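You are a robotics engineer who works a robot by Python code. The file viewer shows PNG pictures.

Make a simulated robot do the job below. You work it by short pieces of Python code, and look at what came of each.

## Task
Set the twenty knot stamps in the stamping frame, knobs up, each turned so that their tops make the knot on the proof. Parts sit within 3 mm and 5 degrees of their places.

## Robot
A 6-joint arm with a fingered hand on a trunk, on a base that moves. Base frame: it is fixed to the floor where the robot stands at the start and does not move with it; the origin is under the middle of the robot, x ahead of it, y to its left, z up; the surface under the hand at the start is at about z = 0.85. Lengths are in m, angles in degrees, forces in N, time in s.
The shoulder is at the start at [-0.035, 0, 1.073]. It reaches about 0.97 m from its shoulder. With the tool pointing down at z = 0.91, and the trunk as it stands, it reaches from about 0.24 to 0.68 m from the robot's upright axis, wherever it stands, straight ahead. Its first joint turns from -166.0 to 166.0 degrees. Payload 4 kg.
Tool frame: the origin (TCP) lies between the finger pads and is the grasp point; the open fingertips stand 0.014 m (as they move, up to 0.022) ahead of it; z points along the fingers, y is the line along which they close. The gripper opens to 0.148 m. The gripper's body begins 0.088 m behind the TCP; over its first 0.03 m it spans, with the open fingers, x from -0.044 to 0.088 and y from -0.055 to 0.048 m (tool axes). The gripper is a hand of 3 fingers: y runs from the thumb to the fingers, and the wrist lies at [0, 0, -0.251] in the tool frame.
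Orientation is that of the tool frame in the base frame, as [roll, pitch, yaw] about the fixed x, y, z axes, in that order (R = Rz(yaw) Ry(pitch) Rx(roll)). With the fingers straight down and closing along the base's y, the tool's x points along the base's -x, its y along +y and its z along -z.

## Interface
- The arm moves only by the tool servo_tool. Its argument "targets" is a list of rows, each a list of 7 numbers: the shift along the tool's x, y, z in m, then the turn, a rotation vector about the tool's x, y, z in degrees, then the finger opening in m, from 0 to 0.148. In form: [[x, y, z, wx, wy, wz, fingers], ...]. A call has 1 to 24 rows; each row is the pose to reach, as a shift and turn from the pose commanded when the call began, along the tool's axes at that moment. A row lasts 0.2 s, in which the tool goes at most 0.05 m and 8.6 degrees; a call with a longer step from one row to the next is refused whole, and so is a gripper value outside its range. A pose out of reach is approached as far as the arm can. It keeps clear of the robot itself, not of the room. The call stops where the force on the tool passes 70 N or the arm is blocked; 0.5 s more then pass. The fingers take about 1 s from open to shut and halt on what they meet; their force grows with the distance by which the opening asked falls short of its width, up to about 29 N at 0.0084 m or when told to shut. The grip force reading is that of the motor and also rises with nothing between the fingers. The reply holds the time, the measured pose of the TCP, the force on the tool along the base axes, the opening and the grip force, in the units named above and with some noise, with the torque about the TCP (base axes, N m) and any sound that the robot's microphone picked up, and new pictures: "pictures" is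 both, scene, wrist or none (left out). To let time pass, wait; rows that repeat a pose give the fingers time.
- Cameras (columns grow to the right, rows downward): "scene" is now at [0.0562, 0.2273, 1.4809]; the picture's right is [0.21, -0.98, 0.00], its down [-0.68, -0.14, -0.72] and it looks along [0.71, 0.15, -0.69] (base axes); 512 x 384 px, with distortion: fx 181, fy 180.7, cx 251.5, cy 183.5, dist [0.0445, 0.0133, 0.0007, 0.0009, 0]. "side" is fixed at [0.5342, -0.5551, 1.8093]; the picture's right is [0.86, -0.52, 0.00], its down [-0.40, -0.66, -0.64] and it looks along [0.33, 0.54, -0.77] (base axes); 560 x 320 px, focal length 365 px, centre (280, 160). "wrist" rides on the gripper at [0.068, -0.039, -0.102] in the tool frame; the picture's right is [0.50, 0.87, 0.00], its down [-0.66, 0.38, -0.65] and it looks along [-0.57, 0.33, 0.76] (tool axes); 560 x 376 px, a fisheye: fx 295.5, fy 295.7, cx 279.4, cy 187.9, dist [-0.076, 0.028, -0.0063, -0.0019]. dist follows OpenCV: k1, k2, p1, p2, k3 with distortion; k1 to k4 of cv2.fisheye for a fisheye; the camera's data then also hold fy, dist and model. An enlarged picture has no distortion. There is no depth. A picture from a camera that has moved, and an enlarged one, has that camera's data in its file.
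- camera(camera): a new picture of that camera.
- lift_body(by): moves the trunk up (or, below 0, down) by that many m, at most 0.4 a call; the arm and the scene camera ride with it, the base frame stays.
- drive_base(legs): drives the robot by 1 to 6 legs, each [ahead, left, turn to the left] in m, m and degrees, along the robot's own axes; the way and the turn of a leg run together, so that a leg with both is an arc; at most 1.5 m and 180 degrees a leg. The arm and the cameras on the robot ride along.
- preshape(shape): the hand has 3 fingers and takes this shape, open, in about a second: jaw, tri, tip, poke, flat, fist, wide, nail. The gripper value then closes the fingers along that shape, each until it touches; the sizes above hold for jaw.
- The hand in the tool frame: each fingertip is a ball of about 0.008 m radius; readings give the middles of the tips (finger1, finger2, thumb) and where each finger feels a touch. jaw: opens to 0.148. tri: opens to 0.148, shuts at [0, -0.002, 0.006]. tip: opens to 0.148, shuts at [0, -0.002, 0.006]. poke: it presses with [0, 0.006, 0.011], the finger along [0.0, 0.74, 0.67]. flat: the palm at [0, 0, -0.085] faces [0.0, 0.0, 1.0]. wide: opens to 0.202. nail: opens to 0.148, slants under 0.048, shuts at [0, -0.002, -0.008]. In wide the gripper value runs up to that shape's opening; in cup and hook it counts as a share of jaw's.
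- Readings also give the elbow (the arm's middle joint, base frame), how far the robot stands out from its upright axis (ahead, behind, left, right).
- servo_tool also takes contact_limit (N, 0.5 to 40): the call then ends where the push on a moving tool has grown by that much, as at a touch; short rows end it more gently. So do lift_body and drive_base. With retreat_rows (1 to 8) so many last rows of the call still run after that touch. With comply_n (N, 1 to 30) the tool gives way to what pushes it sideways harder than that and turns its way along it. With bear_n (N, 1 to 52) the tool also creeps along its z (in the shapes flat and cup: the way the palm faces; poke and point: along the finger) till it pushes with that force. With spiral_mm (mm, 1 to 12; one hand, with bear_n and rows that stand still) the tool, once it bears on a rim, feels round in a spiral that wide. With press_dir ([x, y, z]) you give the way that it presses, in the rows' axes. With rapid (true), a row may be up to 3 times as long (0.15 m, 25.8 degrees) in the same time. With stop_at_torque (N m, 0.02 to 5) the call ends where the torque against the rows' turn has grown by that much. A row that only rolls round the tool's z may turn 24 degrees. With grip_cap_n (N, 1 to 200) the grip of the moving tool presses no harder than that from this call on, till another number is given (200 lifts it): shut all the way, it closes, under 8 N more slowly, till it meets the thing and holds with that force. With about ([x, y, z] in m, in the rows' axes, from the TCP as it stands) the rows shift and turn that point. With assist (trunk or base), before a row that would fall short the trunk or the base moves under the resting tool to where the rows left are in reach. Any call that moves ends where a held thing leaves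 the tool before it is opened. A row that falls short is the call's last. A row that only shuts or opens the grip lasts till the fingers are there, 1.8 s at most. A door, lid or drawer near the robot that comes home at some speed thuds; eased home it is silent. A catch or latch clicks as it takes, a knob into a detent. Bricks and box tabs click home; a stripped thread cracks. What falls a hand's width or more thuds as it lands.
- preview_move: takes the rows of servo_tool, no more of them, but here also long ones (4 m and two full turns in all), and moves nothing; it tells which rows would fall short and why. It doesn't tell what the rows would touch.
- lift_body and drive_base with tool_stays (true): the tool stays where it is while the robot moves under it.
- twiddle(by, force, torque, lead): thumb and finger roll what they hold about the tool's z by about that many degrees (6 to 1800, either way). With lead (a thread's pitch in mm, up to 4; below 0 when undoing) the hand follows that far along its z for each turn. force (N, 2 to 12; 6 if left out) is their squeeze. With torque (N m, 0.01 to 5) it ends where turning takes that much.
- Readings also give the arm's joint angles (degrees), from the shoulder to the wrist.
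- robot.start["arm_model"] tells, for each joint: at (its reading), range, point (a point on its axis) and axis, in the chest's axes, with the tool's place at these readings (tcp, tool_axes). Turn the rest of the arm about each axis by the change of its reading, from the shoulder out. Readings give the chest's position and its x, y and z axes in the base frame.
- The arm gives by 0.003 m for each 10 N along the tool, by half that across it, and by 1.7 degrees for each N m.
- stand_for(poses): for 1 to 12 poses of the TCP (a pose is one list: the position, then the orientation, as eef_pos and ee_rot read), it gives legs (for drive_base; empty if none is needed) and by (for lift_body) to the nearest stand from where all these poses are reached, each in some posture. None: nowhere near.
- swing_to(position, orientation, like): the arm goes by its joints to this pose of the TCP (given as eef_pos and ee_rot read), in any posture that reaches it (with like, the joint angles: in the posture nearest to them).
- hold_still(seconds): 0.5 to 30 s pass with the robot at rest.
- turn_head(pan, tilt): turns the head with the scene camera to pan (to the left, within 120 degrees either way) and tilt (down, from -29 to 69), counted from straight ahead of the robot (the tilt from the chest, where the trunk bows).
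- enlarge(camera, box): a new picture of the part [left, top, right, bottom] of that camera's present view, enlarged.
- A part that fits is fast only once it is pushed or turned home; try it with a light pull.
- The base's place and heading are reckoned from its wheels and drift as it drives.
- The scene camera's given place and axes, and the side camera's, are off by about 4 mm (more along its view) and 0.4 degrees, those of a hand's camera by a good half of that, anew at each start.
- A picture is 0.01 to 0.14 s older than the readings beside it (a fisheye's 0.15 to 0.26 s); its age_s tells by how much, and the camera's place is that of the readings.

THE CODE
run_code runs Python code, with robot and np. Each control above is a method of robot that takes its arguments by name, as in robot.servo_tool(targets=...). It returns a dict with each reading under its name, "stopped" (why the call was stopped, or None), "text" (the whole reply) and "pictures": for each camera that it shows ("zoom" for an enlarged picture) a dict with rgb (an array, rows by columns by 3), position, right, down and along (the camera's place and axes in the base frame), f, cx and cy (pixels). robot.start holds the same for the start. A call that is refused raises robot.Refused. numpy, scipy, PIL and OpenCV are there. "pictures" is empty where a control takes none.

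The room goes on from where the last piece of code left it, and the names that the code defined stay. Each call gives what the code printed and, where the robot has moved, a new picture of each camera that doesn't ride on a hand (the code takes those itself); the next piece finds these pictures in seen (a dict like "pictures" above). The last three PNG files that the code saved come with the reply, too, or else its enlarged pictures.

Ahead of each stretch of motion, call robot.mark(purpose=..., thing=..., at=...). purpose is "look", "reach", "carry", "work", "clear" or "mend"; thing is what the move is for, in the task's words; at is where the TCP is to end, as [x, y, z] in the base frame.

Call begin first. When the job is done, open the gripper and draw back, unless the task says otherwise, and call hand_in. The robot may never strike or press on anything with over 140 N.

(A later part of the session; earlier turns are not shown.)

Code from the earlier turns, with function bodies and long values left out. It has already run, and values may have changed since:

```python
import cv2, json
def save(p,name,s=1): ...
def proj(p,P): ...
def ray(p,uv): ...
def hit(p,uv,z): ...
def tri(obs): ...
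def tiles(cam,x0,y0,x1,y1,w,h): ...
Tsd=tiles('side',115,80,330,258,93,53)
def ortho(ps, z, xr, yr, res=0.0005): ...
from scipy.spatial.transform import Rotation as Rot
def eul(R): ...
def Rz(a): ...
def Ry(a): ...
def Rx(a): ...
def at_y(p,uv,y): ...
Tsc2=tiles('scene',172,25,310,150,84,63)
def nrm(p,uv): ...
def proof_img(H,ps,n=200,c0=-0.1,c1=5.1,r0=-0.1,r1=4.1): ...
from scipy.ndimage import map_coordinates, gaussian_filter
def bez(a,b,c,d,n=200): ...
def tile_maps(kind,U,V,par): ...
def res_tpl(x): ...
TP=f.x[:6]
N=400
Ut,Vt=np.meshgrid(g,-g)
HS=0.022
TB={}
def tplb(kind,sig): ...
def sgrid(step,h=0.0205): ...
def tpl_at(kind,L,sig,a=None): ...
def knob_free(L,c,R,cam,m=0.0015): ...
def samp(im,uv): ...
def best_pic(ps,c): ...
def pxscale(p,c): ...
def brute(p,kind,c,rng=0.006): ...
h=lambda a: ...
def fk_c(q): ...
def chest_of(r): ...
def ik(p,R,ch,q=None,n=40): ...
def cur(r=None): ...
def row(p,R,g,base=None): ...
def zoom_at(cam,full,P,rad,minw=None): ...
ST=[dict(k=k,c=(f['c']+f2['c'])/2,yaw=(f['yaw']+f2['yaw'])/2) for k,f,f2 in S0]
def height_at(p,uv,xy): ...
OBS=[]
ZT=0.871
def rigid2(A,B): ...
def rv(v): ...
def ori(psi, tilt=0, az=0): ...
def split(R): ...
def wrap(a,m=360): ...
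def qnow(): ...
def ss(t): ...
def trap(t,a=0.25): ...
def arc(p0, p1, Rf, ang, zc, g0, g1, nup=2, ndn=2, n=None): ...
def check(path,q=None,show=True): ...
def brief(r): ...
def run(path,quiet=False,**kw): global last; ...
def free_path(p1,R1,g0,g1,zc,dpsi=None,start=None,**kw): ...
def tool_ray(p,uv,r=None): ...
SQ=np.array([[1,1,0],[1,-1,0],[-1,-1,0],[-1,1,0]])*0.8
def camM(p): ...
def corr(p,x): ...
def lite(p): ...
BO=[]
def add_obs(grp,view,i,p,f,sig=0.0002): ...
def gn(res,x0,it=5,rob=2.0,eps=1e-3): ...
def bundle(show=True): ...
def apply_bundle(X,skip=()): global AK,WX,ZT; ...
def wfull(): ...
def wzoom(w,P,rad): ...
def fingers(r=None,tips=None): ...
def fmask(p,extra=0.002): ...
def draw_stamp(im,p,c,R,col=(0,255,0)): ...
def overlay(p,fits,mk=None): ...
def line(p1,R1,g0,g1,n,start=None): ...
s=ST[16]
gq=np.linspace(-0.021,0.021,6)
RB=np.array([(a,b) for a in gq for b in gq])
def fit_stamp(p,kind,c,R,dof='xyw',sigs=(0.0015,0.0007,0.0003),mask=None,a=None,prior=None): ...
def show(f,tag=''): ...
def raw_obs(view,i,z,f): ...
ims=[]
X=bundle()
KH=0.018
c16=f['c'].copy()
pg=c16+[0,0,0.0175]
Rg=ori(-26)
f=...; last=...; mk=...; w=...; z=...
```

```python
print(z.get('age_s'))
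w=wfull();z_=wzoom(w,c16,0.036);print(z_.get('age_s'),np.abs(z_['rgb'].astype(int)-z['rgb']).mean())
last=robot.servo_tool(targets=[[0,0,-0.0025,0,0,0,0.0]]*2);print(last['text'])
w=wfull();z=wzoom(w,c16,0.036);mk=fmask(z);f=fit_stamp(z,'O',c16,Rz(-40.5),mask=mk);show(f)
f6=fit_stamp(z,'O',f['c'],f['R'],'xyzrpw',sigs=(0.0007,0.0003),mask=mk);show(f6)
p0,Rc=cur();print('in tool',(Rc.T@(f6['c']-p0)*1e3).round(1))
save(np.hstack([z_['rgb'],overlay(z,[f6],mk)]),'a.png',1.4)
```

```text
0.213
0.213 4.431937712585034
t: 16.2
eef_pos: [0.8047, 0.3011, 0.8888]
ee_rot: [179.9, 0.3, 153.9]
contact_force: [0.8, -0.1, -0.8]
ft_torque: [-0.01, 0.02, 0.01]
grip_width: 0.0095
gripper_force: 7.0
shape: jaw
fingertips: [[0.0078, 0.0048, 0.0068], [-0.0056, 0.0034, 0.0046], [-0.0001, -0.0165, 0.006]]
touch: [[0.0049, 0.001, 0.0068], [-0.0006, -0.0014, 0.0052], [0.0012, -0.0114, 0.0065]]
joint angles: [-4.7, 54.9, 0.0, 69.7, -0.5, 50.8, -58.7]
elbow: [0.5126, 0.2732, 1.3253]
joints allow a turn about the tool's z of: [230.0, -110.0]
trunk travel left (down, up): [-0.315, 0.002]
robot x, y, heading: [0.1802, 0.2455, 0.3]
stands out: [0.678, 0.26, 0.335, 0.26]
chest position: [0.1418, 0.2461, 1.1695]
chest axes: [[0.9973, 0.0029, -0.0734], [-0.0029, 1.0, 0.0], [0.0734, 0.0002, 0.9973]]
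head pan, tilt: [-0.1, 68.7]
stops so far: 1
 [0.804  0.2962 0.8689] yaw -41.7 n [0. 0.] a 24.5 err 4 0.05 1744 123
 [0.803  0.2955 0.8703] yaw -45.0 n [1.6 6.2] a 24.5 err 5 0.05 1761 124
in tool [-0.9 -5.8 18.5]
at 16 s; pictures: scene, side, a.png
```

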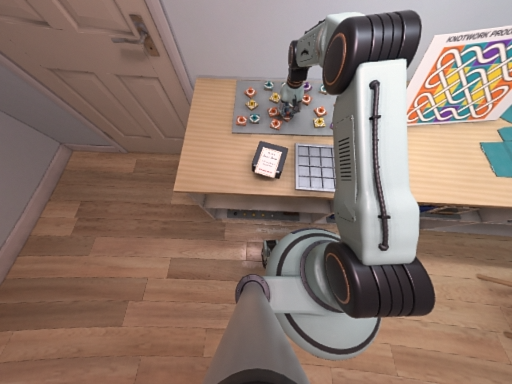

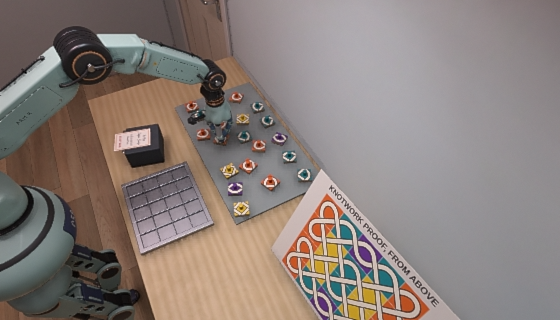

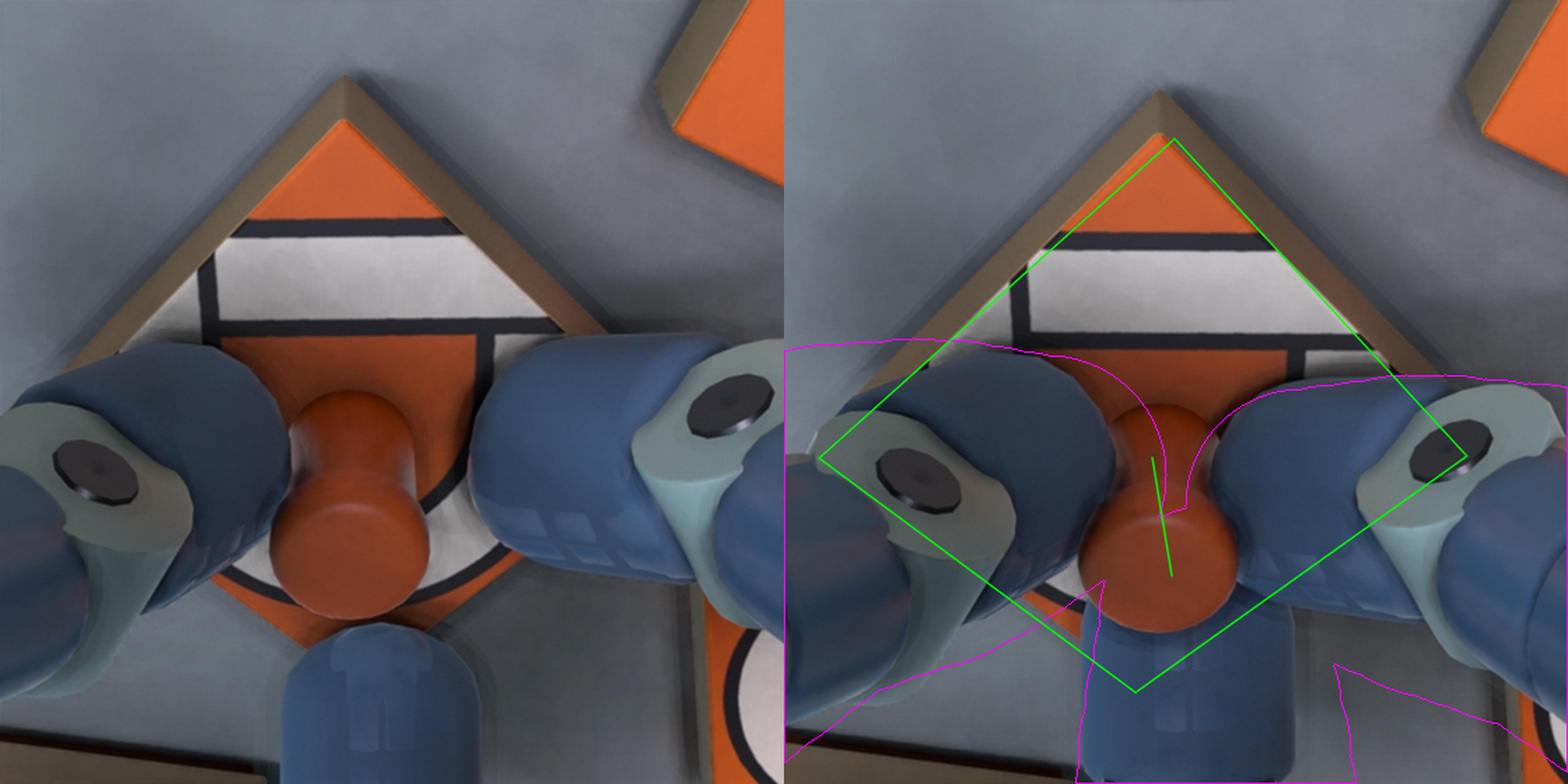

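```python
from scipy.special import ndtr
def tpl_full(kind,L,sig,a,hs):
    A=tpl_at(kind,L,sig,a);ix=ndtr((hs-abs(L[:,0]))/sig);iy=ndtr((hs-abs(L[:,1]))/sig);ins=ix*iy
    side=np.where(abs(L[:,0])>abs(L[:,1]),(L[:,0]<0)*1,2+(L[:,1]<0))
    return np.hstack([A*ins[:,None],np.eye(4)[side]*(1-ins)[:,None]])
def fit_stamp(p,kind,c,R,dof='xyw',sigs=(0.0015,0.0007,0.0003),mask=None,a=None,prior=None,nit=8):
    c=np.array(c,float);R=R.copy();aa=a or AK[kind];hs=HS;Rp=R.copy()
    for sig in sigs:
        im=cv2.GaussianBlur(p['rgb'].astype(np.float32),(0,0),max(sig*pxscale(p,c),0.3))
        L=sgrid(max(sig*0.7,0.0004),HS+min(0.001,2*sig)); L=L[knob_free(L,c,R,p['position'],0.0008+sig)]
        uv=proj(p,c+L@R.T);H,W_=im.shape[:2];ok=(uv[:,0]>1)&(uv[:,0]<W_-2)&(uv[:,1]>1)&(uv[:,1]<H-2)
        if mask is not None: ok&=mask(c+L@R.T,uv,sig)
        L=L[ok]
        if len(L)<60: return dict(c=c,R=R,a=aa,hs=hs,err=999.,bad=1.,n=len(L),yaw=0.,con=0.)
        sg=np.hypot(sig,0.00015);A0=tpl_full(kind,L,sg,aa,hs)
        B=np.exp(-((L[:,None,:2]-RB)**2).sum(-1)/(2*0.007**2));B/=B.sum(1)[:,None]
        def pose(x):
            d=dict(zip(dof,x)); g=lambda k:d.get(k,0.)
            return c+np.array([g('x'),g('y'),g('z')])*1e-3,rv([g('r'),g('p'),g('w')])@R,aa+g('a')*1e-3,hs+g('h')*1e-3
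        def get(x):
            cc,RR,a_,h_=pose(x);return samp(im,proj(p,cc+L@RR.T)),(tpl_full(kind,L,sg,a_,h_) if 'a' in dof or 'h' in dof else A0)
        W=np.ones(len(L));G=np.ones(len(L));x=np.zeros(len(dof))
        for it in range(nit):
            I,A=get(x)
            for k in range(2):
                co=np.linalg.lstsq(A*(G*W)[:,None],I*W[:,None],rcond=1e-4)[0];M=A@co
                mm=(M*M).sum(1)*W*W;lam=mm.sum()*(3e-4 if sig<0.001 else 3e-3)
                g=np.linalg.solve(B.T@(B*mm[:,None])+lam*np.eye(len(RB)),B.T@(((I-M)*M).sum(1)*W*W));G=1+B@g
            e=np.linalg.norm(I-M*G[:,None],axis=1);s=max(np.median(e)*3,35)
            if it: W=1/np.sqrt(1+(e/s)**4)
            def res(x):
                I,A=get(x);return ((I-(A@co)*G[:,None])*W[:,None]).ravel()
            r0=res(x);J=np.stack([(res(x+d*0.05)-res(x-d*0.05))/0.1 for d in np.eye(len(x))],-1)
            dx=-np.linalg.lstsq(J,r0,rcond=None)[0];x=x+np.clip(dx*1.1,-3,3)
            if it>1 and abs(dx).max()<0.01:break
        c,R,aa,hs=pose(x)
    return dict(c=c,R=R,a=aa,hs=hs,err=float(np.median(e)),bad=float((e>60).mean()),n=len(L),yaw=float(np.degrees(np.arctan2(R[1,0],R[0,0]))),con=float(co[0].mean()))
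FS=[]
for i,zz,g in OBS:
    zz=corr(zz,WX);c=hit(zz,proj(OBS[len(FS)][1],g['c']),ZT)[0]
    g=fit_stamp(zz,ST[i]['k'],c,g['R'],'xywah',sigs=(0.0007,0.0003));FS.append((i,zz,g));print(i,ST[i]['k'],round(g['a']*1e3,2),round(g['hs']*1e3,2),round(g['err']),end=' | ')
ims=[]
for n in (10,7,5,13,14,4):
    i,zz,g=FS[n];gg=np.arange(0.025,-0.025,-0.0001);Y_,X_=np.meshgrid(gg,gg);L=np.stack([X_.ravel(),Y_.ravel(),0*X_.ravel()],-1)
    im=samp(zz['rgb'].astype(float),proj(zz,g['c']+L@g['R'].T)).reshape(500,500,3).astype(np.uint8).copy()
    A=tpl_full(ST[i]['k'],L,0.0001,g['a'],g['hs'])
    for k in (0,1): cv2.drawContours(im,cv2.findContours((A[:,k].reshape(500,500)>.5).astype(np.uint8),cv2.RETR_LIST,cv2.CHAIN_APPROX_NONE)[0],-1,(0,255,0),1)
    ims.append(im)
save(np.vstack([np.hstack(ims[:3]),np.hstack(ims[3:])]),'a.png')
r_=robot.camera(camera='wrist')['pictures']['wrist'];p0,Rc=cur();print(Rc.T@(r_['position']-p0),Rc.T@r_['along'],Rc.T@r_['right'])
```

```text
0 O 24.57 22.1 6 | 1 T 24.49 22.14 6 | 2 T 24.54 22.15 7 | 6 Y 24.31 22.15 6 | 7 Y 24.31 22.19 7 | 8 T 24.48 22.14 5 | 9 O 24.6 22.15 5 | 12 O 24.54 22.12 5 | 13 O 24.48 22.13 5 | 14 T 24.4 22.14 6 | 15 O 24.51 22.11 6 | 16 O 24.53 22.21 6 | 19 Y 24.3 22.21 9 | 17 Y 24.18 22.02 7 | 18 P 24.46 22.02 5 | 9 O 24.41 22.02 5 | 7 Y 24.19 22.1 8 | 10 O 24.39 21.81 6 | 14 T 24.4 22.27 5 | 13 O 24.53 22.1 5 | [ 0.06809491 -0.0409028  -0.10152948] [-0.56745042  0.32615474  0.7560519 ] [4.98329855e-01 8.66973250e-01 3.89522557e-06]
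at 16 s; pictures: a.png
```

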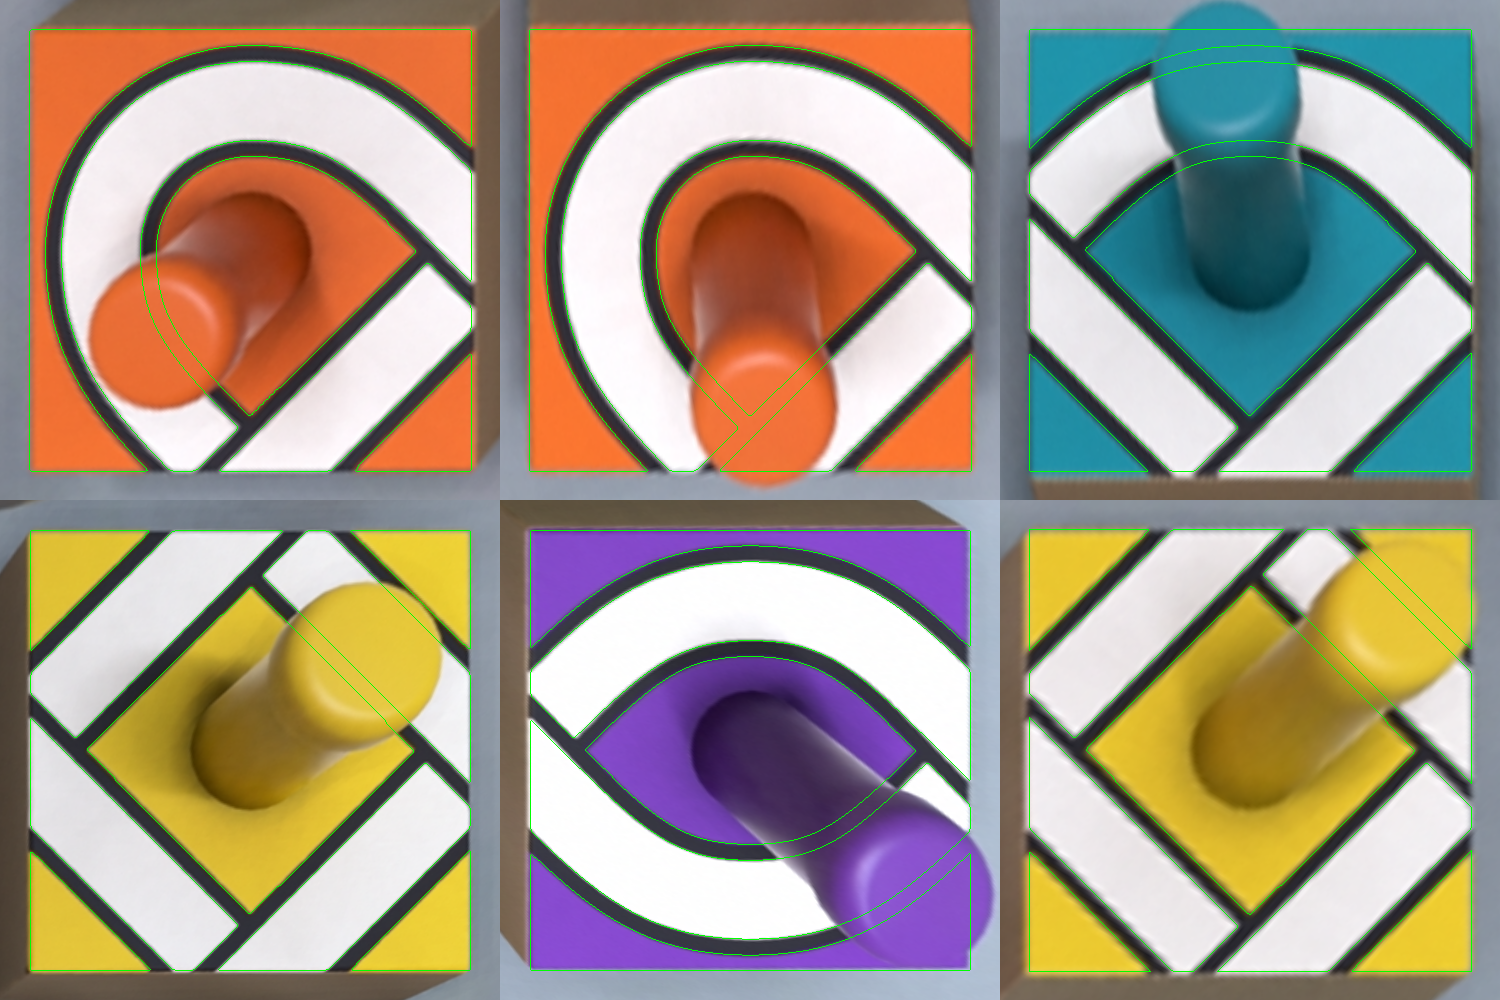

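```python
HS=0.0221;AK={k:0.02425 for k in 'OTPY'}
for rep in range(2):
    data=[]
    for i,zz,g in FS:
        k=ST[i]['k']
        if k=='Y' or len(data)>9 and k=='O' and i!=9: continue
        L=sgrid(0.0005,0.021);L=L[knob_free(L,g['c'],g['R'],zz['position'],0.002)];data.append((k,L,samp(zz['rgb'].astype(float),proj(zz,g['c']+L@g['R'].T))))
    def rs(x):
        T={k:[gaussian_filter(m,0.8) for m in tile_maps(k,Ut[::2,::2]+1/N,Vt[::2,::2]-1/N,x/100)] for k in 'OTP'};out=[]
        for k,L,I in data:
            A=np.stack([map_coordinates(m,[(1-L[:,0]/0.02425)/4*N-.5,(1-L[:,1]/0.02425)/4*N-.5],order=1) for m in T[k]]+[np.ones(len(L))],-1)
            out.append((I-A@np.linalg.lstsq(A,I,rcond=None)[0]).ravel()/20)
        return np.concatenate(out)
    x,r_,_=gn(rs,TP*100,3,eps=0.2);TP=x/100;print(TP.round(3),r_.std())
    TPL={k:tile_maps(k,Ut,Vt,TP) for k in 'OTPY'};TB.clear()
    FS=[(i,zz,fit_stamp(zz,ST[i]['k'],g['c'],g['R'],'xyw',sigs=(0.0003,),nit=4)) for i,zz,g in FS]
print([(ST[i]['k'],)+tuple(np.round([q['a']*1e3,q['hs']*1e3],2).tolist()) for i,zz,g in FS[::2] for q in [fit_stamp(zz,ST[i]['k'],g['c'],g['R'],'xywah',sigs=(0.0003,),nit=4)]])
f=fit_stamp(z,'O',f['c'],f['R'],mask=mk);show(f)
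f6=fit_stamp(z,'O',f['c'],f['R'],'xyzrpw',sigs=(0.0007,0.0003),mask=mk);show(f6)
save(overlay(z,[f6],mk),'a.png',1.5)
w_=robot.start['pictures']['wrist'];Ms=Rot.from_euler('xyz',robot.start['ee_rot'],degrees=True).as_matrix()
print(Ms.T@(w_['position']-robot.start['eef_pos']),Ms.T@camM(w_))
MP=np.array([0.068,-0.039,-0.102]);MR=Rot.from_matrix(np.array([[.4985,.8669,0],[-.6555,.3770,.6543],[.5672,-.3262,-.7562]]).T*[1,1,1]).as_matrix() if False else None
al=np.array([-0.5672,0.3262,0.7562]);ri=np.array([0.4985,0.8669,0]);MR=Rot.from_matrix(np.stack([ri,np.cross(al,ri),al],1)).as_matrix()
def tool_of(p): Rt=camM(p)@MR.T;return p['position']-Rt@MP,Rt
for v in (0,1,2):
    p=[o[3] for o in BO if o[1]==v][0];t,Rt=tool_of(p);print(v,t.round(4),np.round(eul(Rt),2))
for p in (z_['raw'],z['raw']): t,Rt=tool_of(p);print(t.round(4),np.round(eul(Rt),2))
```

```text
[0.617 0.476 0.471 0.343 0.231 0.163] 0.6153947980052883
[0.619 0.471 0.474 0.346 0.231 0.163] 0.5260312805659594
[('O', 24.31, 22.03), ('T', 24.39, 22.13), ('Y', 24.31, 22.16), ('O', 24.34, 22.07), ('O', 24.27, 22.06), ('O', 24.29, 22.09), ('Y', 24.29, 22.19), ('P', 24.16, 22.0), ('Y', 24.18, 22.1), ('T', 24.27, 22.19)]
 [0.8038 0.296  0.8689] yaw -41.7 n [0. 0.] a 24.25 err 5 0.06 3438 121
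 [0.8026 0.2959 0.8707] yaw -42.6 n [1.8 2. ] a 24.25 err 5 0.04 3407 122
[ 0.06682257 -0.0394     -0.10171678] [[ 0.49944282 -0.65620718 -0.56564035]
 [ 0.86634627  0.37754505  0.32696157]
 [-0.00099982 -0.65333902  0.75706481]]
0 [0.6002 0.2978 1.1342] [-1.7989e+02  2.0000e-02 -1.7976e+02]
1 [0.7647 0.2493 0.9286] [-179.97   -0.19  155.97]
2 [0.8025 0.2966 0.9151] [-179.74   -0.21  154.35]
[0.804  0.2972 0.8879] [179.98   0.28 153.95]
[0.8038 0.2994 0.8883] [179.89   0.31 153.89]
at 16 s; pictures: a.png
```

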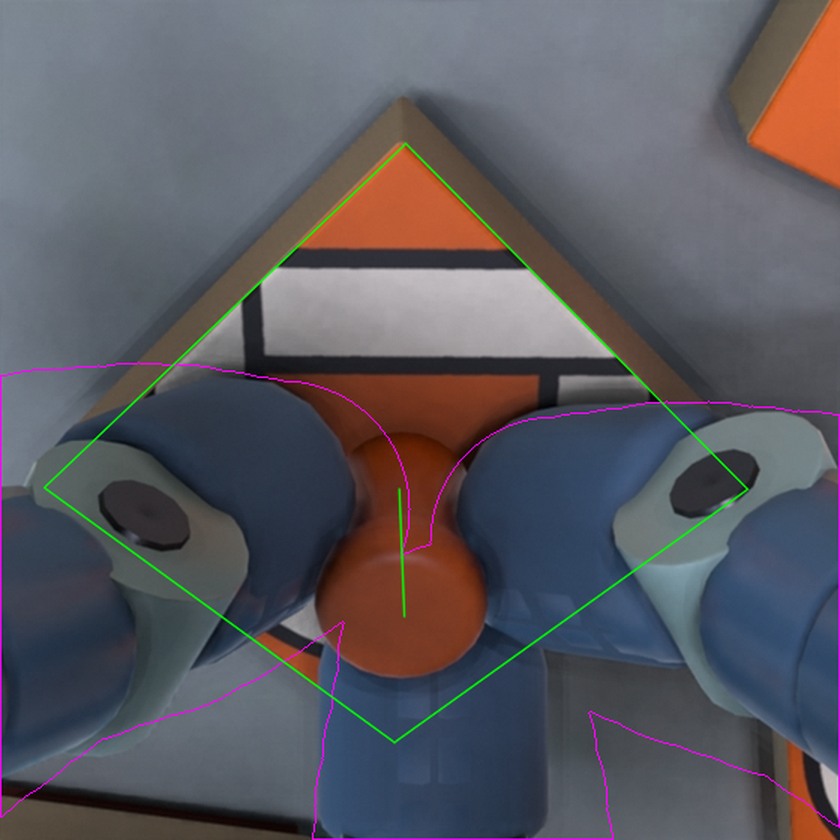

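```python
def pat_edges(kind):
    out=[]
    for k,m in enumerate(TPL[kind]):
        ms=gaussian_filter(m,1.2);gy,gx=np.gradient(ms)
        for cn in cv2.findContours((m>.5).astype(np.uint8),cv2.RETR_LIST,cv2.CHAIN_APPROX_NONE)[0]:
            q=cn[::6,0];g=np.stack([gx[q[:,1],q[:,0]],gy[q[:,1],q[:,0]]],-1);gm=np.linalg.norm(g,axis=1);ok=gm>0.2;q,g,gm=q[ok],g[ok],gm[ok]
            n=g/gm[:,None];qq=q+n*((0.5-ms[q[:,1],q[:,0]])/gm)[:,None]
            u=(qq[:,0]+.5)/N*2-1;v=1-(qq[:,1]+.5)/N*2
            out.append(np.stack([v*0.02425,-u*0.02425,0*u,-n[:,1],-n[:,0],0*u],-1))
    E=np.vstack(out);return E[abs(E[:,:2]).max(1)<HS-0.001]
PE={k:pat_edges(k) for k in 'OTPY'}
GEO=dict(r1=0.005,zk=0.016,rho=0.002,th=0.010)
def edge_search(im,p,P,T,rng,pol=None):
    # P points, T tangents (3D); returns image normal, found pixel, strength
    uv=proj(p,P);t=proj(p,P+T*1e-4)-uv;t/=np.linalg.norm(t,axis=1)[:,None];n=np.stack([-t[:,1],t[:,0]],-1)
    sc=p['f']/((P-p['position'])@p['along']);m=int(max(3,np.ceil(rng*np.median(sc)/0.5)));s=np.arange(-m-2,m+3)*0.5
    I=0
    for a in (-1.5,0,1.5): I=I+samp(im,(uv[:,None]+n[:,None]*s[None,:,None]+t[:,None]*a).reshape(-1,2)).reshape(len(P),len(s),3)/3
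    D=(I[:,2:]-I[:,:-2]);G=np.linalg.norm(D,axis=2)
    if pol is not None:
        sg=np.sign(((proj(p,P+pol*1e-4)-uv)*n).sum(1))*(np.linalg.norm(pol,axis=1)>0);G=np.where(D.sum(2)*sg[:,None]<0,0,G)
    j=np.argmax(G[:,1:-1],1)+1;r=np.arange(len(P));a,b,c=G[r,j-1],G[r,j],G[r,j+1];ok=(b>=a)&(b>=c)
    off=s[1:-1][j]+0.5*np.clip(0.5*(a-c)/np.minimum(a-2*b+c,-1e-6),-.5,.5)
    H,W=im.shape[:2];ok&=(uv[:,0]>m)&(uv[:,0]<W-m)&(uv[:,1]>m)&(uv[:,1]<H-m)
    return n,uv+n*off[:,None],b*ok,sc
def stamp_edges(kind,c,R,cam,geo=None):
    geo=geo or GEO;e=R.T@(cam-c);E=PE[kind];E=E[knob_free(E[:,:3],c,R,cam,0.001)]
    P=[E[:,:3]];T=[np.cross([0,0,1.],E[:,3:])];PO=[E[:,3:]];G=[np.zeros(len(E))];s=np.linspace(-0.0205,0.0205,50)[:,None]
    for nx,ny in ((1,0),(-1,0),(0,1),(0,-1)):
        n=np.array([nx,ny,0.]);t=np.array([-ny,nx,0.]);L=n*HS+s*t;fac=(e@n-HS)/e[2]
        if fac<-0.02 or fac>0.1:
            L1=L[knob_free(L,c,R,cam,0.001)];P.append(L1);T.append(np.tile(t,(len(L1),1)));PO.append(0*L1);G.append(np.ones(len(L1)))
        if 0.1<fac<0.7: P.append(L-[0,0,geo['th']]);T.append(np.tile(t,(50,1)));PO.append(0*L);G.append(np.full(50,2))
    a=np.arctan2(-e[1],-e[0])+np.linspace(-1.6,1.6,50);er=np.stack([np.cos(a),np.sin(a),0*a],-1);d=e-[0,0,geo['zk']];d/=np.linalg.norm(d)
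    n=d[2]*er-(er@d)[:,None]*[0,0,1.];n/=np.linalg.norm(n,axis=1)[:,None]
    P.append(geo['r1']*er+[0,0,geo['zk']]+geo['rho']*n);T.append(np.cross(n,d));PO.append(0*n);G.append(np.full(50,3))
    return np.vstack(P),np.vstack(T),np.vstack(PO),np.concatenate(G)
def refine(p,kind,c,R,dof='xyzrpw',mask=None,rngs=(0.001,0.0007,0.0005),dbg=None):
    im=cv2.GaussianBlur(p['rgb'].astype(np.float32),(0,0),1.0);idx=['xyzrpw'.index(d) for d in dof]
    for rng in rngs:
        L,T,PO,G=stamp_edges(kind,c,R,p['position']);P=c+L@R.T
        if mask is not None:
            ok=mask(P,proj(p,P),0.0003)|(G==3);L,T,PO,G,P=L[ok],T[ok],PO[ok],G[ok],P[ok]
        n,q,st,sc=edge_search(im,p,P,T@R.T,rng,PO@R.T);wt=np.clip((st-3)/10,0,1)
        def pose(x): y=np.zeros(6);y[idx]=x;return c+y[:3]*1e-3,rv(y[3:])@R
        def res(x): cc,RR=pose(x);return ((proj(p,cc+L@RR.T)-q)*n).sum(1)/sc/0.00006*wt
        x,r,J=gn(res,np.zeros(len(idx)),3,rob=1.5);c,R=pose(x)
    ok=wt>0.5;r=r[ok]/wt[ok]*0.06;sd=np.sqrt(np.diag(np.linalg.pinv(J.T@J)))
    return dict(c=c,R=R,a=0.02425,yaw=float(np.degrees(np.arctan2(R[1,0],R[0,0]))),err=float(np.median(abs(r))),bad=float((abs(r)>0.25).mean()),n=int(ok.sum()),sd=sd,pts=q[ok],res=r,G=G[ok],L=L[ok])
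def show2(f,tag=''): print(tag,f['c'].round(4),'yaw',round(f['yaw'],2),'lean',np.degrees(f['R'][:2,2]).round(1),'err',round(f['err'],3),'bad',round(f['bad'],2),f['n'],'sd',f['sd'].round(2))
def dots(im,f):
    for q,r in zip(f['pts'],f['res']): cv2.circle(im,(int(round(q[0])),int(round(q[1]))),1,(0,255,255) if abs(r)<0.2 else (255,0,0),-1)
    return im
for n in (5,6,9,10,11,13,14,15,16):
    i,zz,g=FS[n];q=refine(zz,ST[i]['k'],g['c'],g['R']);show2(q,i);print('   ',[np.median(q['res'][q['G']==k]).round(2) for k in range(4) if (q['G']==k).any()])
mk=fmask(z,0.001);q=refine(z,'O',f['c'],f['R'],mask=mk);show2(q);save(dots(overlay(z,[q],mk),q),'a.png',1.5)
```

```text
8 [0.8818 0.2647 0.8692] yaw -6.8 lean [-0.3  0.1] err 0.027 bad 0.04 446 sd [0.11 0.01 0.12 0.03 0.03 0.03]
    [np.float64(0.0), np.float64(0.02), np.float64(0.13)]
9 [0.9046 0.199  0.8701] yaw 147.33 lean [ 0.  -0.1] err 0.06 bad 0.11 616 sd [0.07 0.01 0.07 0.02 0.02 0.02]
    [np.float64(0.02), np.float64(-0.09), np.float64(-0.11), np.float64(0.14)]
14 [0.7916 0.4475 0.8708] yaw -4.89 lean [0.1 0.6] err 0.083 bad 0.03 621 sd [0.05 0.03 0.07 0.02 0.02 0.02]
    [np.float64(0.01), np.float64(0.01), np.float64(-0.1), np.float64(0.21)]
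15 [0.7593 0.3494 0.8712] yaw -111.08 lean [0.4 0.7] err 0.07 bad 0.06 708 sd [0.03 0.01 0.06 0.03 0.02 0.02]
    [np.float64(0.0), np.float64(-0.03), np.float64(-0.06), np.float64(0.36)]
16 [0.7638 0.2483 0.8709] yaw -38.52 lean [0.4 0.2] err 0.066 bad 0.05 648 sd [0.04 0.   0.06 0.03 0.03 0.02]
    [np.float64(-0.02), np.float64(0.01), np.float64(-0.18), np.float64(0.31)]
17 [0.7671 0.1537 0.8689] yaw 3.99 lean [ 0.5 -0.5] err 0.073 bad 0.08 568 sd [0.01 0.01 0.03 0.02 0.03 0.02]
    [np.float64(0.01), np.float64(-0.02), np.float64(-0.15), np.float64(0.31)]
18 [0.7519 0.0798 0.8692] yaw 62.33 lean [ 0.2 -0.8] err 0.106 bad 0.19 641 sd [0.01 0.02 0.03 0.02 0.02 0.02]
    [np.float64(-0.0), np.float64(-0.02), np.float64(-0.29), np.float64(0.16)]
9 [0.9041 0.1996 0.8685] yaw 147.31 lean [ 0.3 -0.1] err 0.054 bad 0.1 600 sd [0.05 0.01 0.04 0.02 0.02 0.02]
    [np.float64(-0.01), np.float64(-0.05), np.float64(-0.16), np.float64(0.13)]
7 [0.9165 0.347  0.8686] yaw 60.98 lean [0.3 0.1] err 0.046 bad 0.15 462 sd [0.06 0.03 0.04 0.02 0.02 0.03]
    [np.float64(0.01), np.float64(-0.08), np.float64(0.13)]
 [0.8027 0.2962 0.8711] yaw -41.52 lean [0.2 0. ] err 0.053 bad 0.13 292 sd [0.02 0.01 0.03 0.05 0.05 0.03]
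at 16 s; pictures: a.png
```

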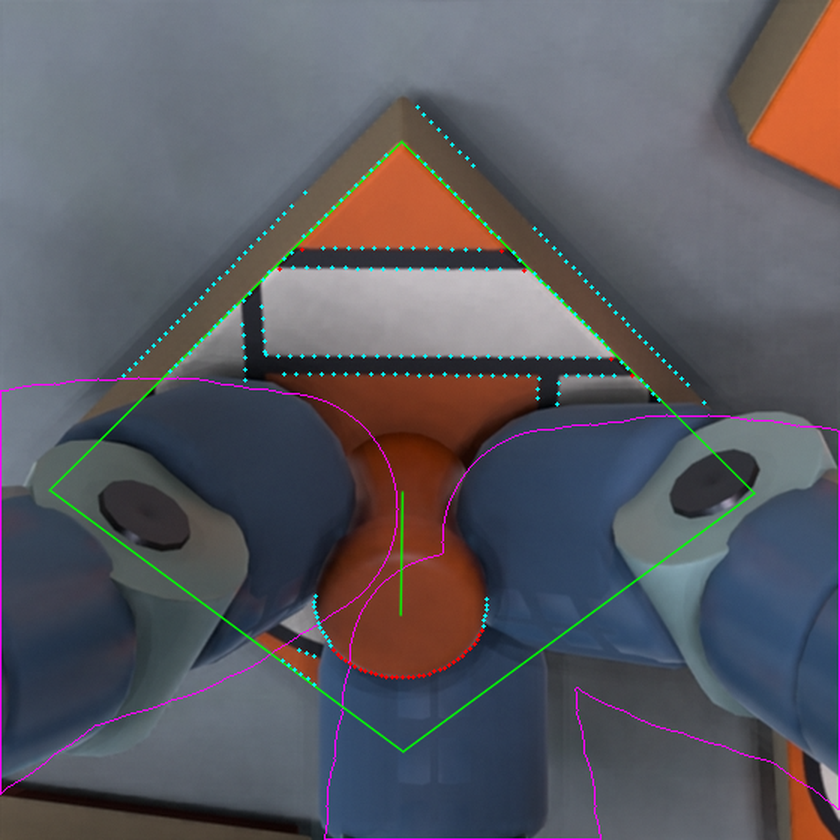

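```python
def geo_cost(g):
    GEO.update(r1=g[0]/1e3,zk=g[1]/1e3,rho=g[2]/1e3,th=g[3]/1e3);out=[]
    for n in (7,9,10,11,13,14,15):
        i,zz,q=FS[n];q=refine(zz,ST[i]['k'],q['c'],q['R'],'xyzw',rngs=(0.0007,0.0006))
        out.append([np.median(abs(q['res'][q['G']==k])) if (q['G']==k).any() else np.nan for k in (2,3)])
    return np.nanmean(out,0).round(3)
for g in ([5,16,2,10],[5,15.5,2,9.6],[4.8,15.7,2.0,10.4],[4.5,15.5,2.5,10.8],[5,15.2,2,9.3],[5,15.7,1.8,10.2],[4.6,15.2,2.3,9.8]): print(g,geo_cost(g))
FG=dict(p=0.0483,w=0.0012,zt=0.865,d=0.008,rim=0.0105)
FR=np.array([0.542,0.142,-3.7])
def frame_edges(fr,fg,cam,step=0.006):
    p,w,d=fg['p'],fg['w'],fg['d'];e=Rz(fr[2]).T@(cam-[fr[0],fr[1],fg['zt']]);P=[];T=[];PO=[];G=[];CE=[]
    s=np.arange(-0.015,0.0151,step)[:,None]
    for r in range(4):
        for c in range(5):
            m=np.array([(1.5-r)*p,(2-c)*p,0])
            for nx,ny in ((1,0),(-1,0),(0,1),(0,-1)):
                n=np.array([nx,ny,0.]);t=np.array([-ny,nx,0.]);L=m+n*(p/2-w)+s*t;fac=-((e-L[0])@n)/e[2]
                def add(L,pol,g): P.append(L);T.append(np.tile(t,(len(L),1)));PO.append(np.tile(pol,(len(L),1)));G.append(np.full(len(L),g));CE.append(np.full(len(L),r*5+c))
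                if fac>0.15: add(L-[0,0,d],-n,0);add(L,n,1)
    for nx,ny,hh,ll in ((1,0,2,2.5),(-1,0,2,2.5),(0,1,2.5,2),(0,-1,2.5,2)):
        n=np.array([nx,ny,0.]);t=np.array([-ny,nx,0.]);L=n*(hh*p+fg['rim'])+np.arange(-ll*p,ll*p,step)[:,None]*t
        P.append(L);T.append(np.tile(t,(len(L),1)));PO.append(0*L);G.append(np.full(len(L),2));CE.append(np.full(len(L),-1))
    return np.vstack(P),np.vstack(T),np.vstack(PO),np.concatenate(G),np.concatenate(CE)
def fworld(fr,fg,L): return np.array([fr[0],fr[1],fg['zt']])+L@Rz(fr[2]).T
pics=[corr(p,X[71:77]) for p in Tsd]+[corr(p,X[77:83]) for p in Tsc2]
keys=['p','w','zt','d','rim']
for rng in (0.002,0.0015,0.001,0.0008):
    D=[]
    for p in pics:
        L,T,PO,G,CE=frame_edges(FR,FG,p['position']);P=fworld(FR,FG,L);uv=proj(p,P);H,W=p['rgb'].shape[:2]
        ok=(uv[:,0]>15)&(uv[:,0]<W-15)&(uv[:,1]>15)&(uv[:,1]<H-15)
        if ok.sum()<10: continue
        n,q,st,sc=edge_search(cv2.GaussianBlur(p['rgb'].astype(np.float32),(0,0),0.7),p,P[ok],T[ok]@Rz(FR[2]).T,rng,PO[ok]@Rz(FR[2]).T)
        L0=L[ok];dL=[]
        for k in ('p','w','d','rim'):
            fg=dict(FG);fg[k]+=1e-7;dL.append((frame_edges(FR,fg,p['position'])[0][ok]-L0)/1e-7 if len(frame_edges(FR,fg,p['position'])[0])==len(L) else None)
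        D.append((p,L0,dL,n,q,np.clip((st-4)/10,0,1),sc,G[ok]))
    def rs(x):
        fr=FR+x[:3]*[1e-3,1e-3,1];fg=dict(FG,zt=FG['zt']+x[3]*1e-3);out=[]
        for p,L0,dL,n,q,wt,sc,G in D:
            out.append(((proj(p,fworld(fr,fg,L0+sum(a*b*1e-3 for a,b in zip(dL,x[4:]))))-q)*n).sum(1)/sc/0.00015*wt)
        return np.concatenate(out)
    x,r_,_=gn(rs,np.zeros(8),3);FR=FR+x[:3]*[1e-3,1e-3,1];FG['zt']+=x[3]*1e-3
    for k,v in zip(('p','w','d','rim'),x[4:]): FG[k]+=v*1e-3
    print(FR.round(4),{k:round(v,5) for k,v in FG.items()},np.median(abs(r_)).round(2))
ims=[]
for p,L0,dL,n,q,wt,sc,G in sorted(D,key=lambda d:-len(d[1]))[:2]:
    im=cv2.resize(p['rgb'],None,fx=2,fy=2)
    for u in proj(p,fworld(FR,FG,L0)): cv2.circle(im,(int(u[0]*2+1),int(u[1]*2+1)),1,(255,0,0),-1)
    ims.append(im)
save(ims[0],'a.png');save(ims[1],'b.png')
```

```text
[5, 16, 2, 10] [0.233 0.348]
[5, 15.5, 2, 9.6] [0.405 0.279]
[4.8, 15.7, 2.0, 10.4] [0.079 0.382]
[4.5, 15.5, 2.5, 10.8] [0.04  0.322]
[5, 15.2, 2, 9.3] [0.515 0.25 ]
[5, 15.7, 1.8, 10.2] [0.147 0.378]
[4.6, 15.2, 2.3, 9.8] [0.319 0.311]
[ 0.5431  0.1442 -3.8202] {'p': np.float64(0.04838), 'w': np.float64(0.00125), 'zt': np.float64(0.86235), 'd': np.float64(0.00795), 'rim': np.float64(0.01159)} 0.67
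[ 0.5436  0.1445 -3.8215] {'p': np.float64(0.04841), 'w': np.float64(0.00129), 'zt': np.float64(0.86191), 'd': np.float64(0.00798), 'rim': np.float64(0.01118)} 1.16
[ 0.5437  0.1446 -3.8225] {'p': np.float64(0.04841), 'w': np.float64(0.00129), 'zt': np.float64(0.86184), 'd': np.float64(0.00798), 'rim': np.float64(0.0111)} 1.15
[ 0.5437  0.1446 -3.8239] {'p': np.float64(0.04841), 'w': np.float64(0.00129), 'zt': np.float64(0.86183), 'd': np.float64(0.00798), 'rim': np.float64(0.01109)} 1.17
at 16 s; pictures: a.png, b.png
```

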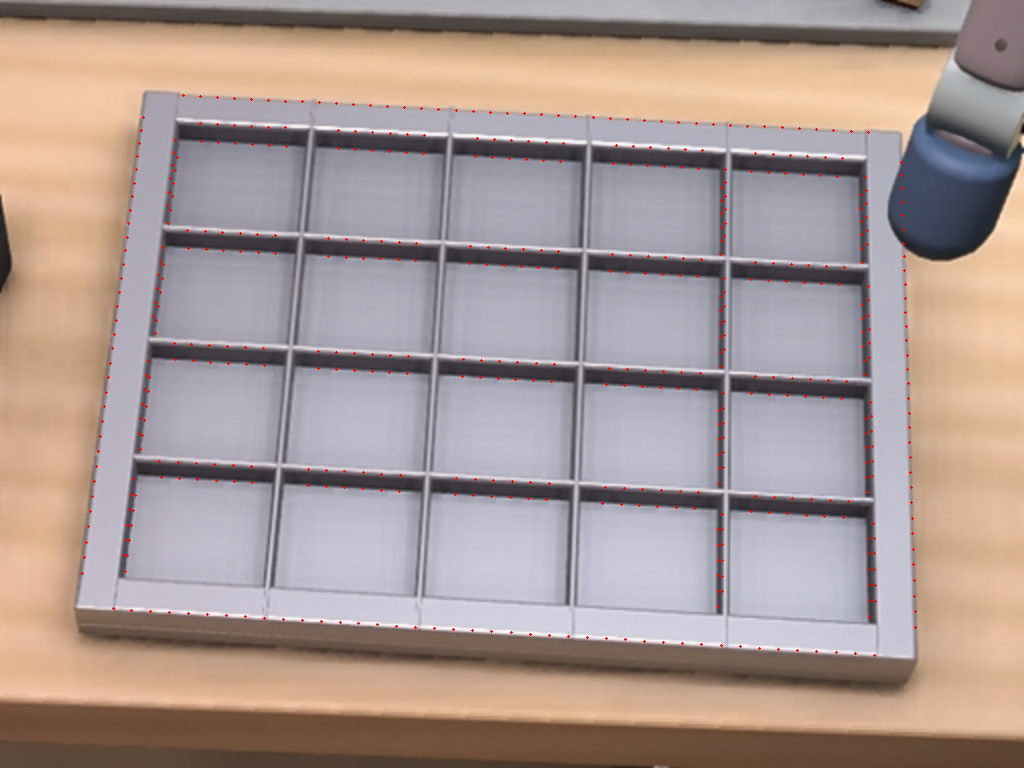

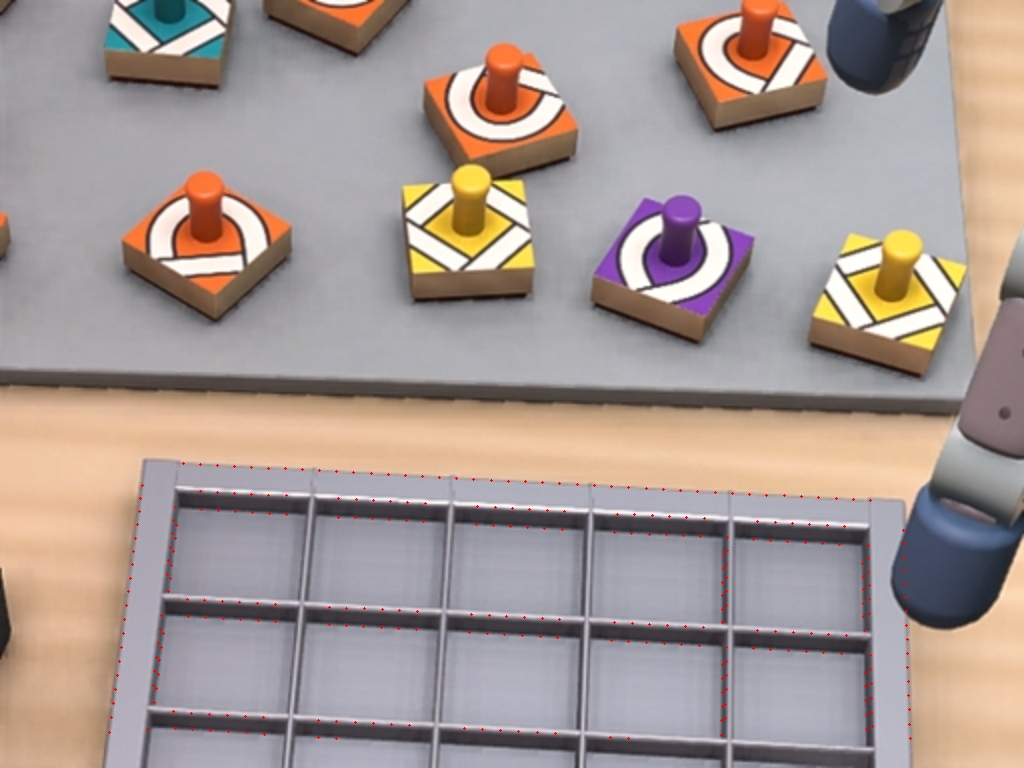

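```python
GEO.update(r1=0.005,zk=0.0155,rho=0.002,th=0.0107);FG['p']=0.04845
KD=[]
for n in (7,9,10,11,13,14,15,16):
    i,zz,q=FS[n];q=refine(zz,ST[i]['k'],q['c'],q['R'],'xyzw',rngs=(0.0007,0.0007));KD.append((zz,q))
def rs(x):
    out=[]
    for zz,q in KD:
        L,T,PO,G=stamp_edges('Y',q['c'],q['R'],zz['position'],dict(r1=x[0]/1e3,zk=x[1]/1e3,rho=x[2]/1e3,th=.0107));uv=proj(zz,q['c']+L[G==3]@q['R'].T);pts=q['pts'][q['G']==3]
        if len(pts)<5: continue
        j=np.clip(np.linalg.norm(pts[:,None]-uv,axis=2).argmin(1),1,48);t=uv[j+1]-uv[j-1];t/=np.linalg.norm(t,axis=1)[:,None]
        out.append(np.cross(t,pts-uv[j])/zz['f']*((q['c']-zz['position'])@zz['along'])/0.0001)
    return np.concatenate(out)
x,r_,_=gn(rs,[5,15.5,2],4,eps=0.01);print(x,np.median(abs(r_)));GEO.update(r1=x[0]/1e3,zk=x[1]/1e3,rho=x[2]/1e3)
q=refine(z,'O',f['c'],f['R'],mask=mk);show2(q)
def cell(r,c,fr=None,fg=None):
    fr=FR if fr is None else fr;fg=fg or FG;return fworld(fr,fg,np.array([(1.5-r)*fg['p'],(2-c)*fg['p'],-fg['d']+0.013]))
def in_hand(p,q):
    t,Rt=tool_of(p['raw']);return Rt.T@(q['c']-t),Rt.T@q['R']
def tool_for(c,R,ih): Rt=R@ih[1].T;return c-Rt@ih[0],Rt
IH=in_hand(z,q);print(IH[0])
def carry_path(p1,R1,dyaw,zc,start=None,**kw):
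    p0,Ra=start or cur();M=Rot.from_matrix(R1@(Rz(dyaw)@Ra).T).as_rotvec(degrees=True)
    return arc(p0,p1,lambda s:rv(M*s)@Rz(dyaw*s)@Ra,abs(dyaw)+np.linalg.norm(M),zc,0,0,**kw)
p1,R1=tool_for(cell(2,0)+[0,0,0.018],Rz(FR[2]),IH);path=carry_path(p1,R1,38,0.945);path+=[path[-1]]*2;check(path)
robot.mark(purpose='carry',thing='orange knot stamp to the stamping frame',at=list(p1-[0,0,0.018]))
run(path);print(last['fingertips'])
w=wfull();t,Rt=tool_of(robot.camera(camera='wrist')['pictures']['wrist']);print(t,p1)
z=wzoom(w,t+Rt@IH[0],0.036);mk=fmask(z,0.001);f=fit_stamp(z,'O',t+Rt@IH[0],Rt@IH[1],'xyw',mask=mk);show(f);q=refine(z,'O',f['c'],f['R'],mask=mk);show2(q);print(in_hand(z,q)[0])
save(dots(overlay(z,[q],mk),q),'a.png',1.5);save(w,'b.png',2)
zb_=wzoom(w,cell(2,0),0.085);save(zb_,'c.png',2)
```

```text
[ 6.49340217 17.57664323  0.42899973] 0.6448553974919133
 [0.8031 0.2962 0.8704] yaw -41.5 lean [-0.5  0.1] err 0.048 bad 0.02 293 sd [0.02 0.01 0.03 0.05 0.05 0.03]
[-0.00067608 -0.00321412  0.01791359]
rows 15 ikerr 0.0001 qmin [  -5.   20.   70.   -1.   17. -101.] qmax [  0.  55. 134.  -0.  54. -59.] maxstep [ 1.  5. 11.  0.  5.  7.]
{'t': 19.7, 'eef_pos': [0.524, 0.2444, 0.9032], 'ee_rot': [179.7, -0.2, -168.3], 'contact_force': [-0.8, 0.8, -0.6], 'grip_width': 0.0091, 'gripper_force': 6.9, 'joint angles': [0.5, 25.1, 0.0, 133.9, 0.6, 17.0, -102.5], 'stopped': None} ['touch: [[0.0066, -0.0007, 0.006], [-0.0006, -0.001, 0.0047], [0.0014, -0.0119, 0.0061]]']
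[[0.0078, 0.0048, 0.0068], [-0.0046, 0.0033, 0.0048], [-0.0001, -0.0165, 0.006]]
[0.52442669 0.24464426 0.90419089] [0.52471136 0.24592016 0.90276736]
 [0.526  0.2414 0.8863] yaw -3.4 n [-0.  -0.2] a 24.25 err 5 0.02 3319 104
 [0.5261 0.2413 0.8864] yaw -3.69 lean [-0.7  0.2] err 0.042 bad 0.07 298 sd [0.01 0.01 0.03 0.06 0.03 0.03]
[-0.00098915 -0.00363578  0.0178179 ]
at 20 s; pictures: scene, side, a.png, b.png, c.png
```

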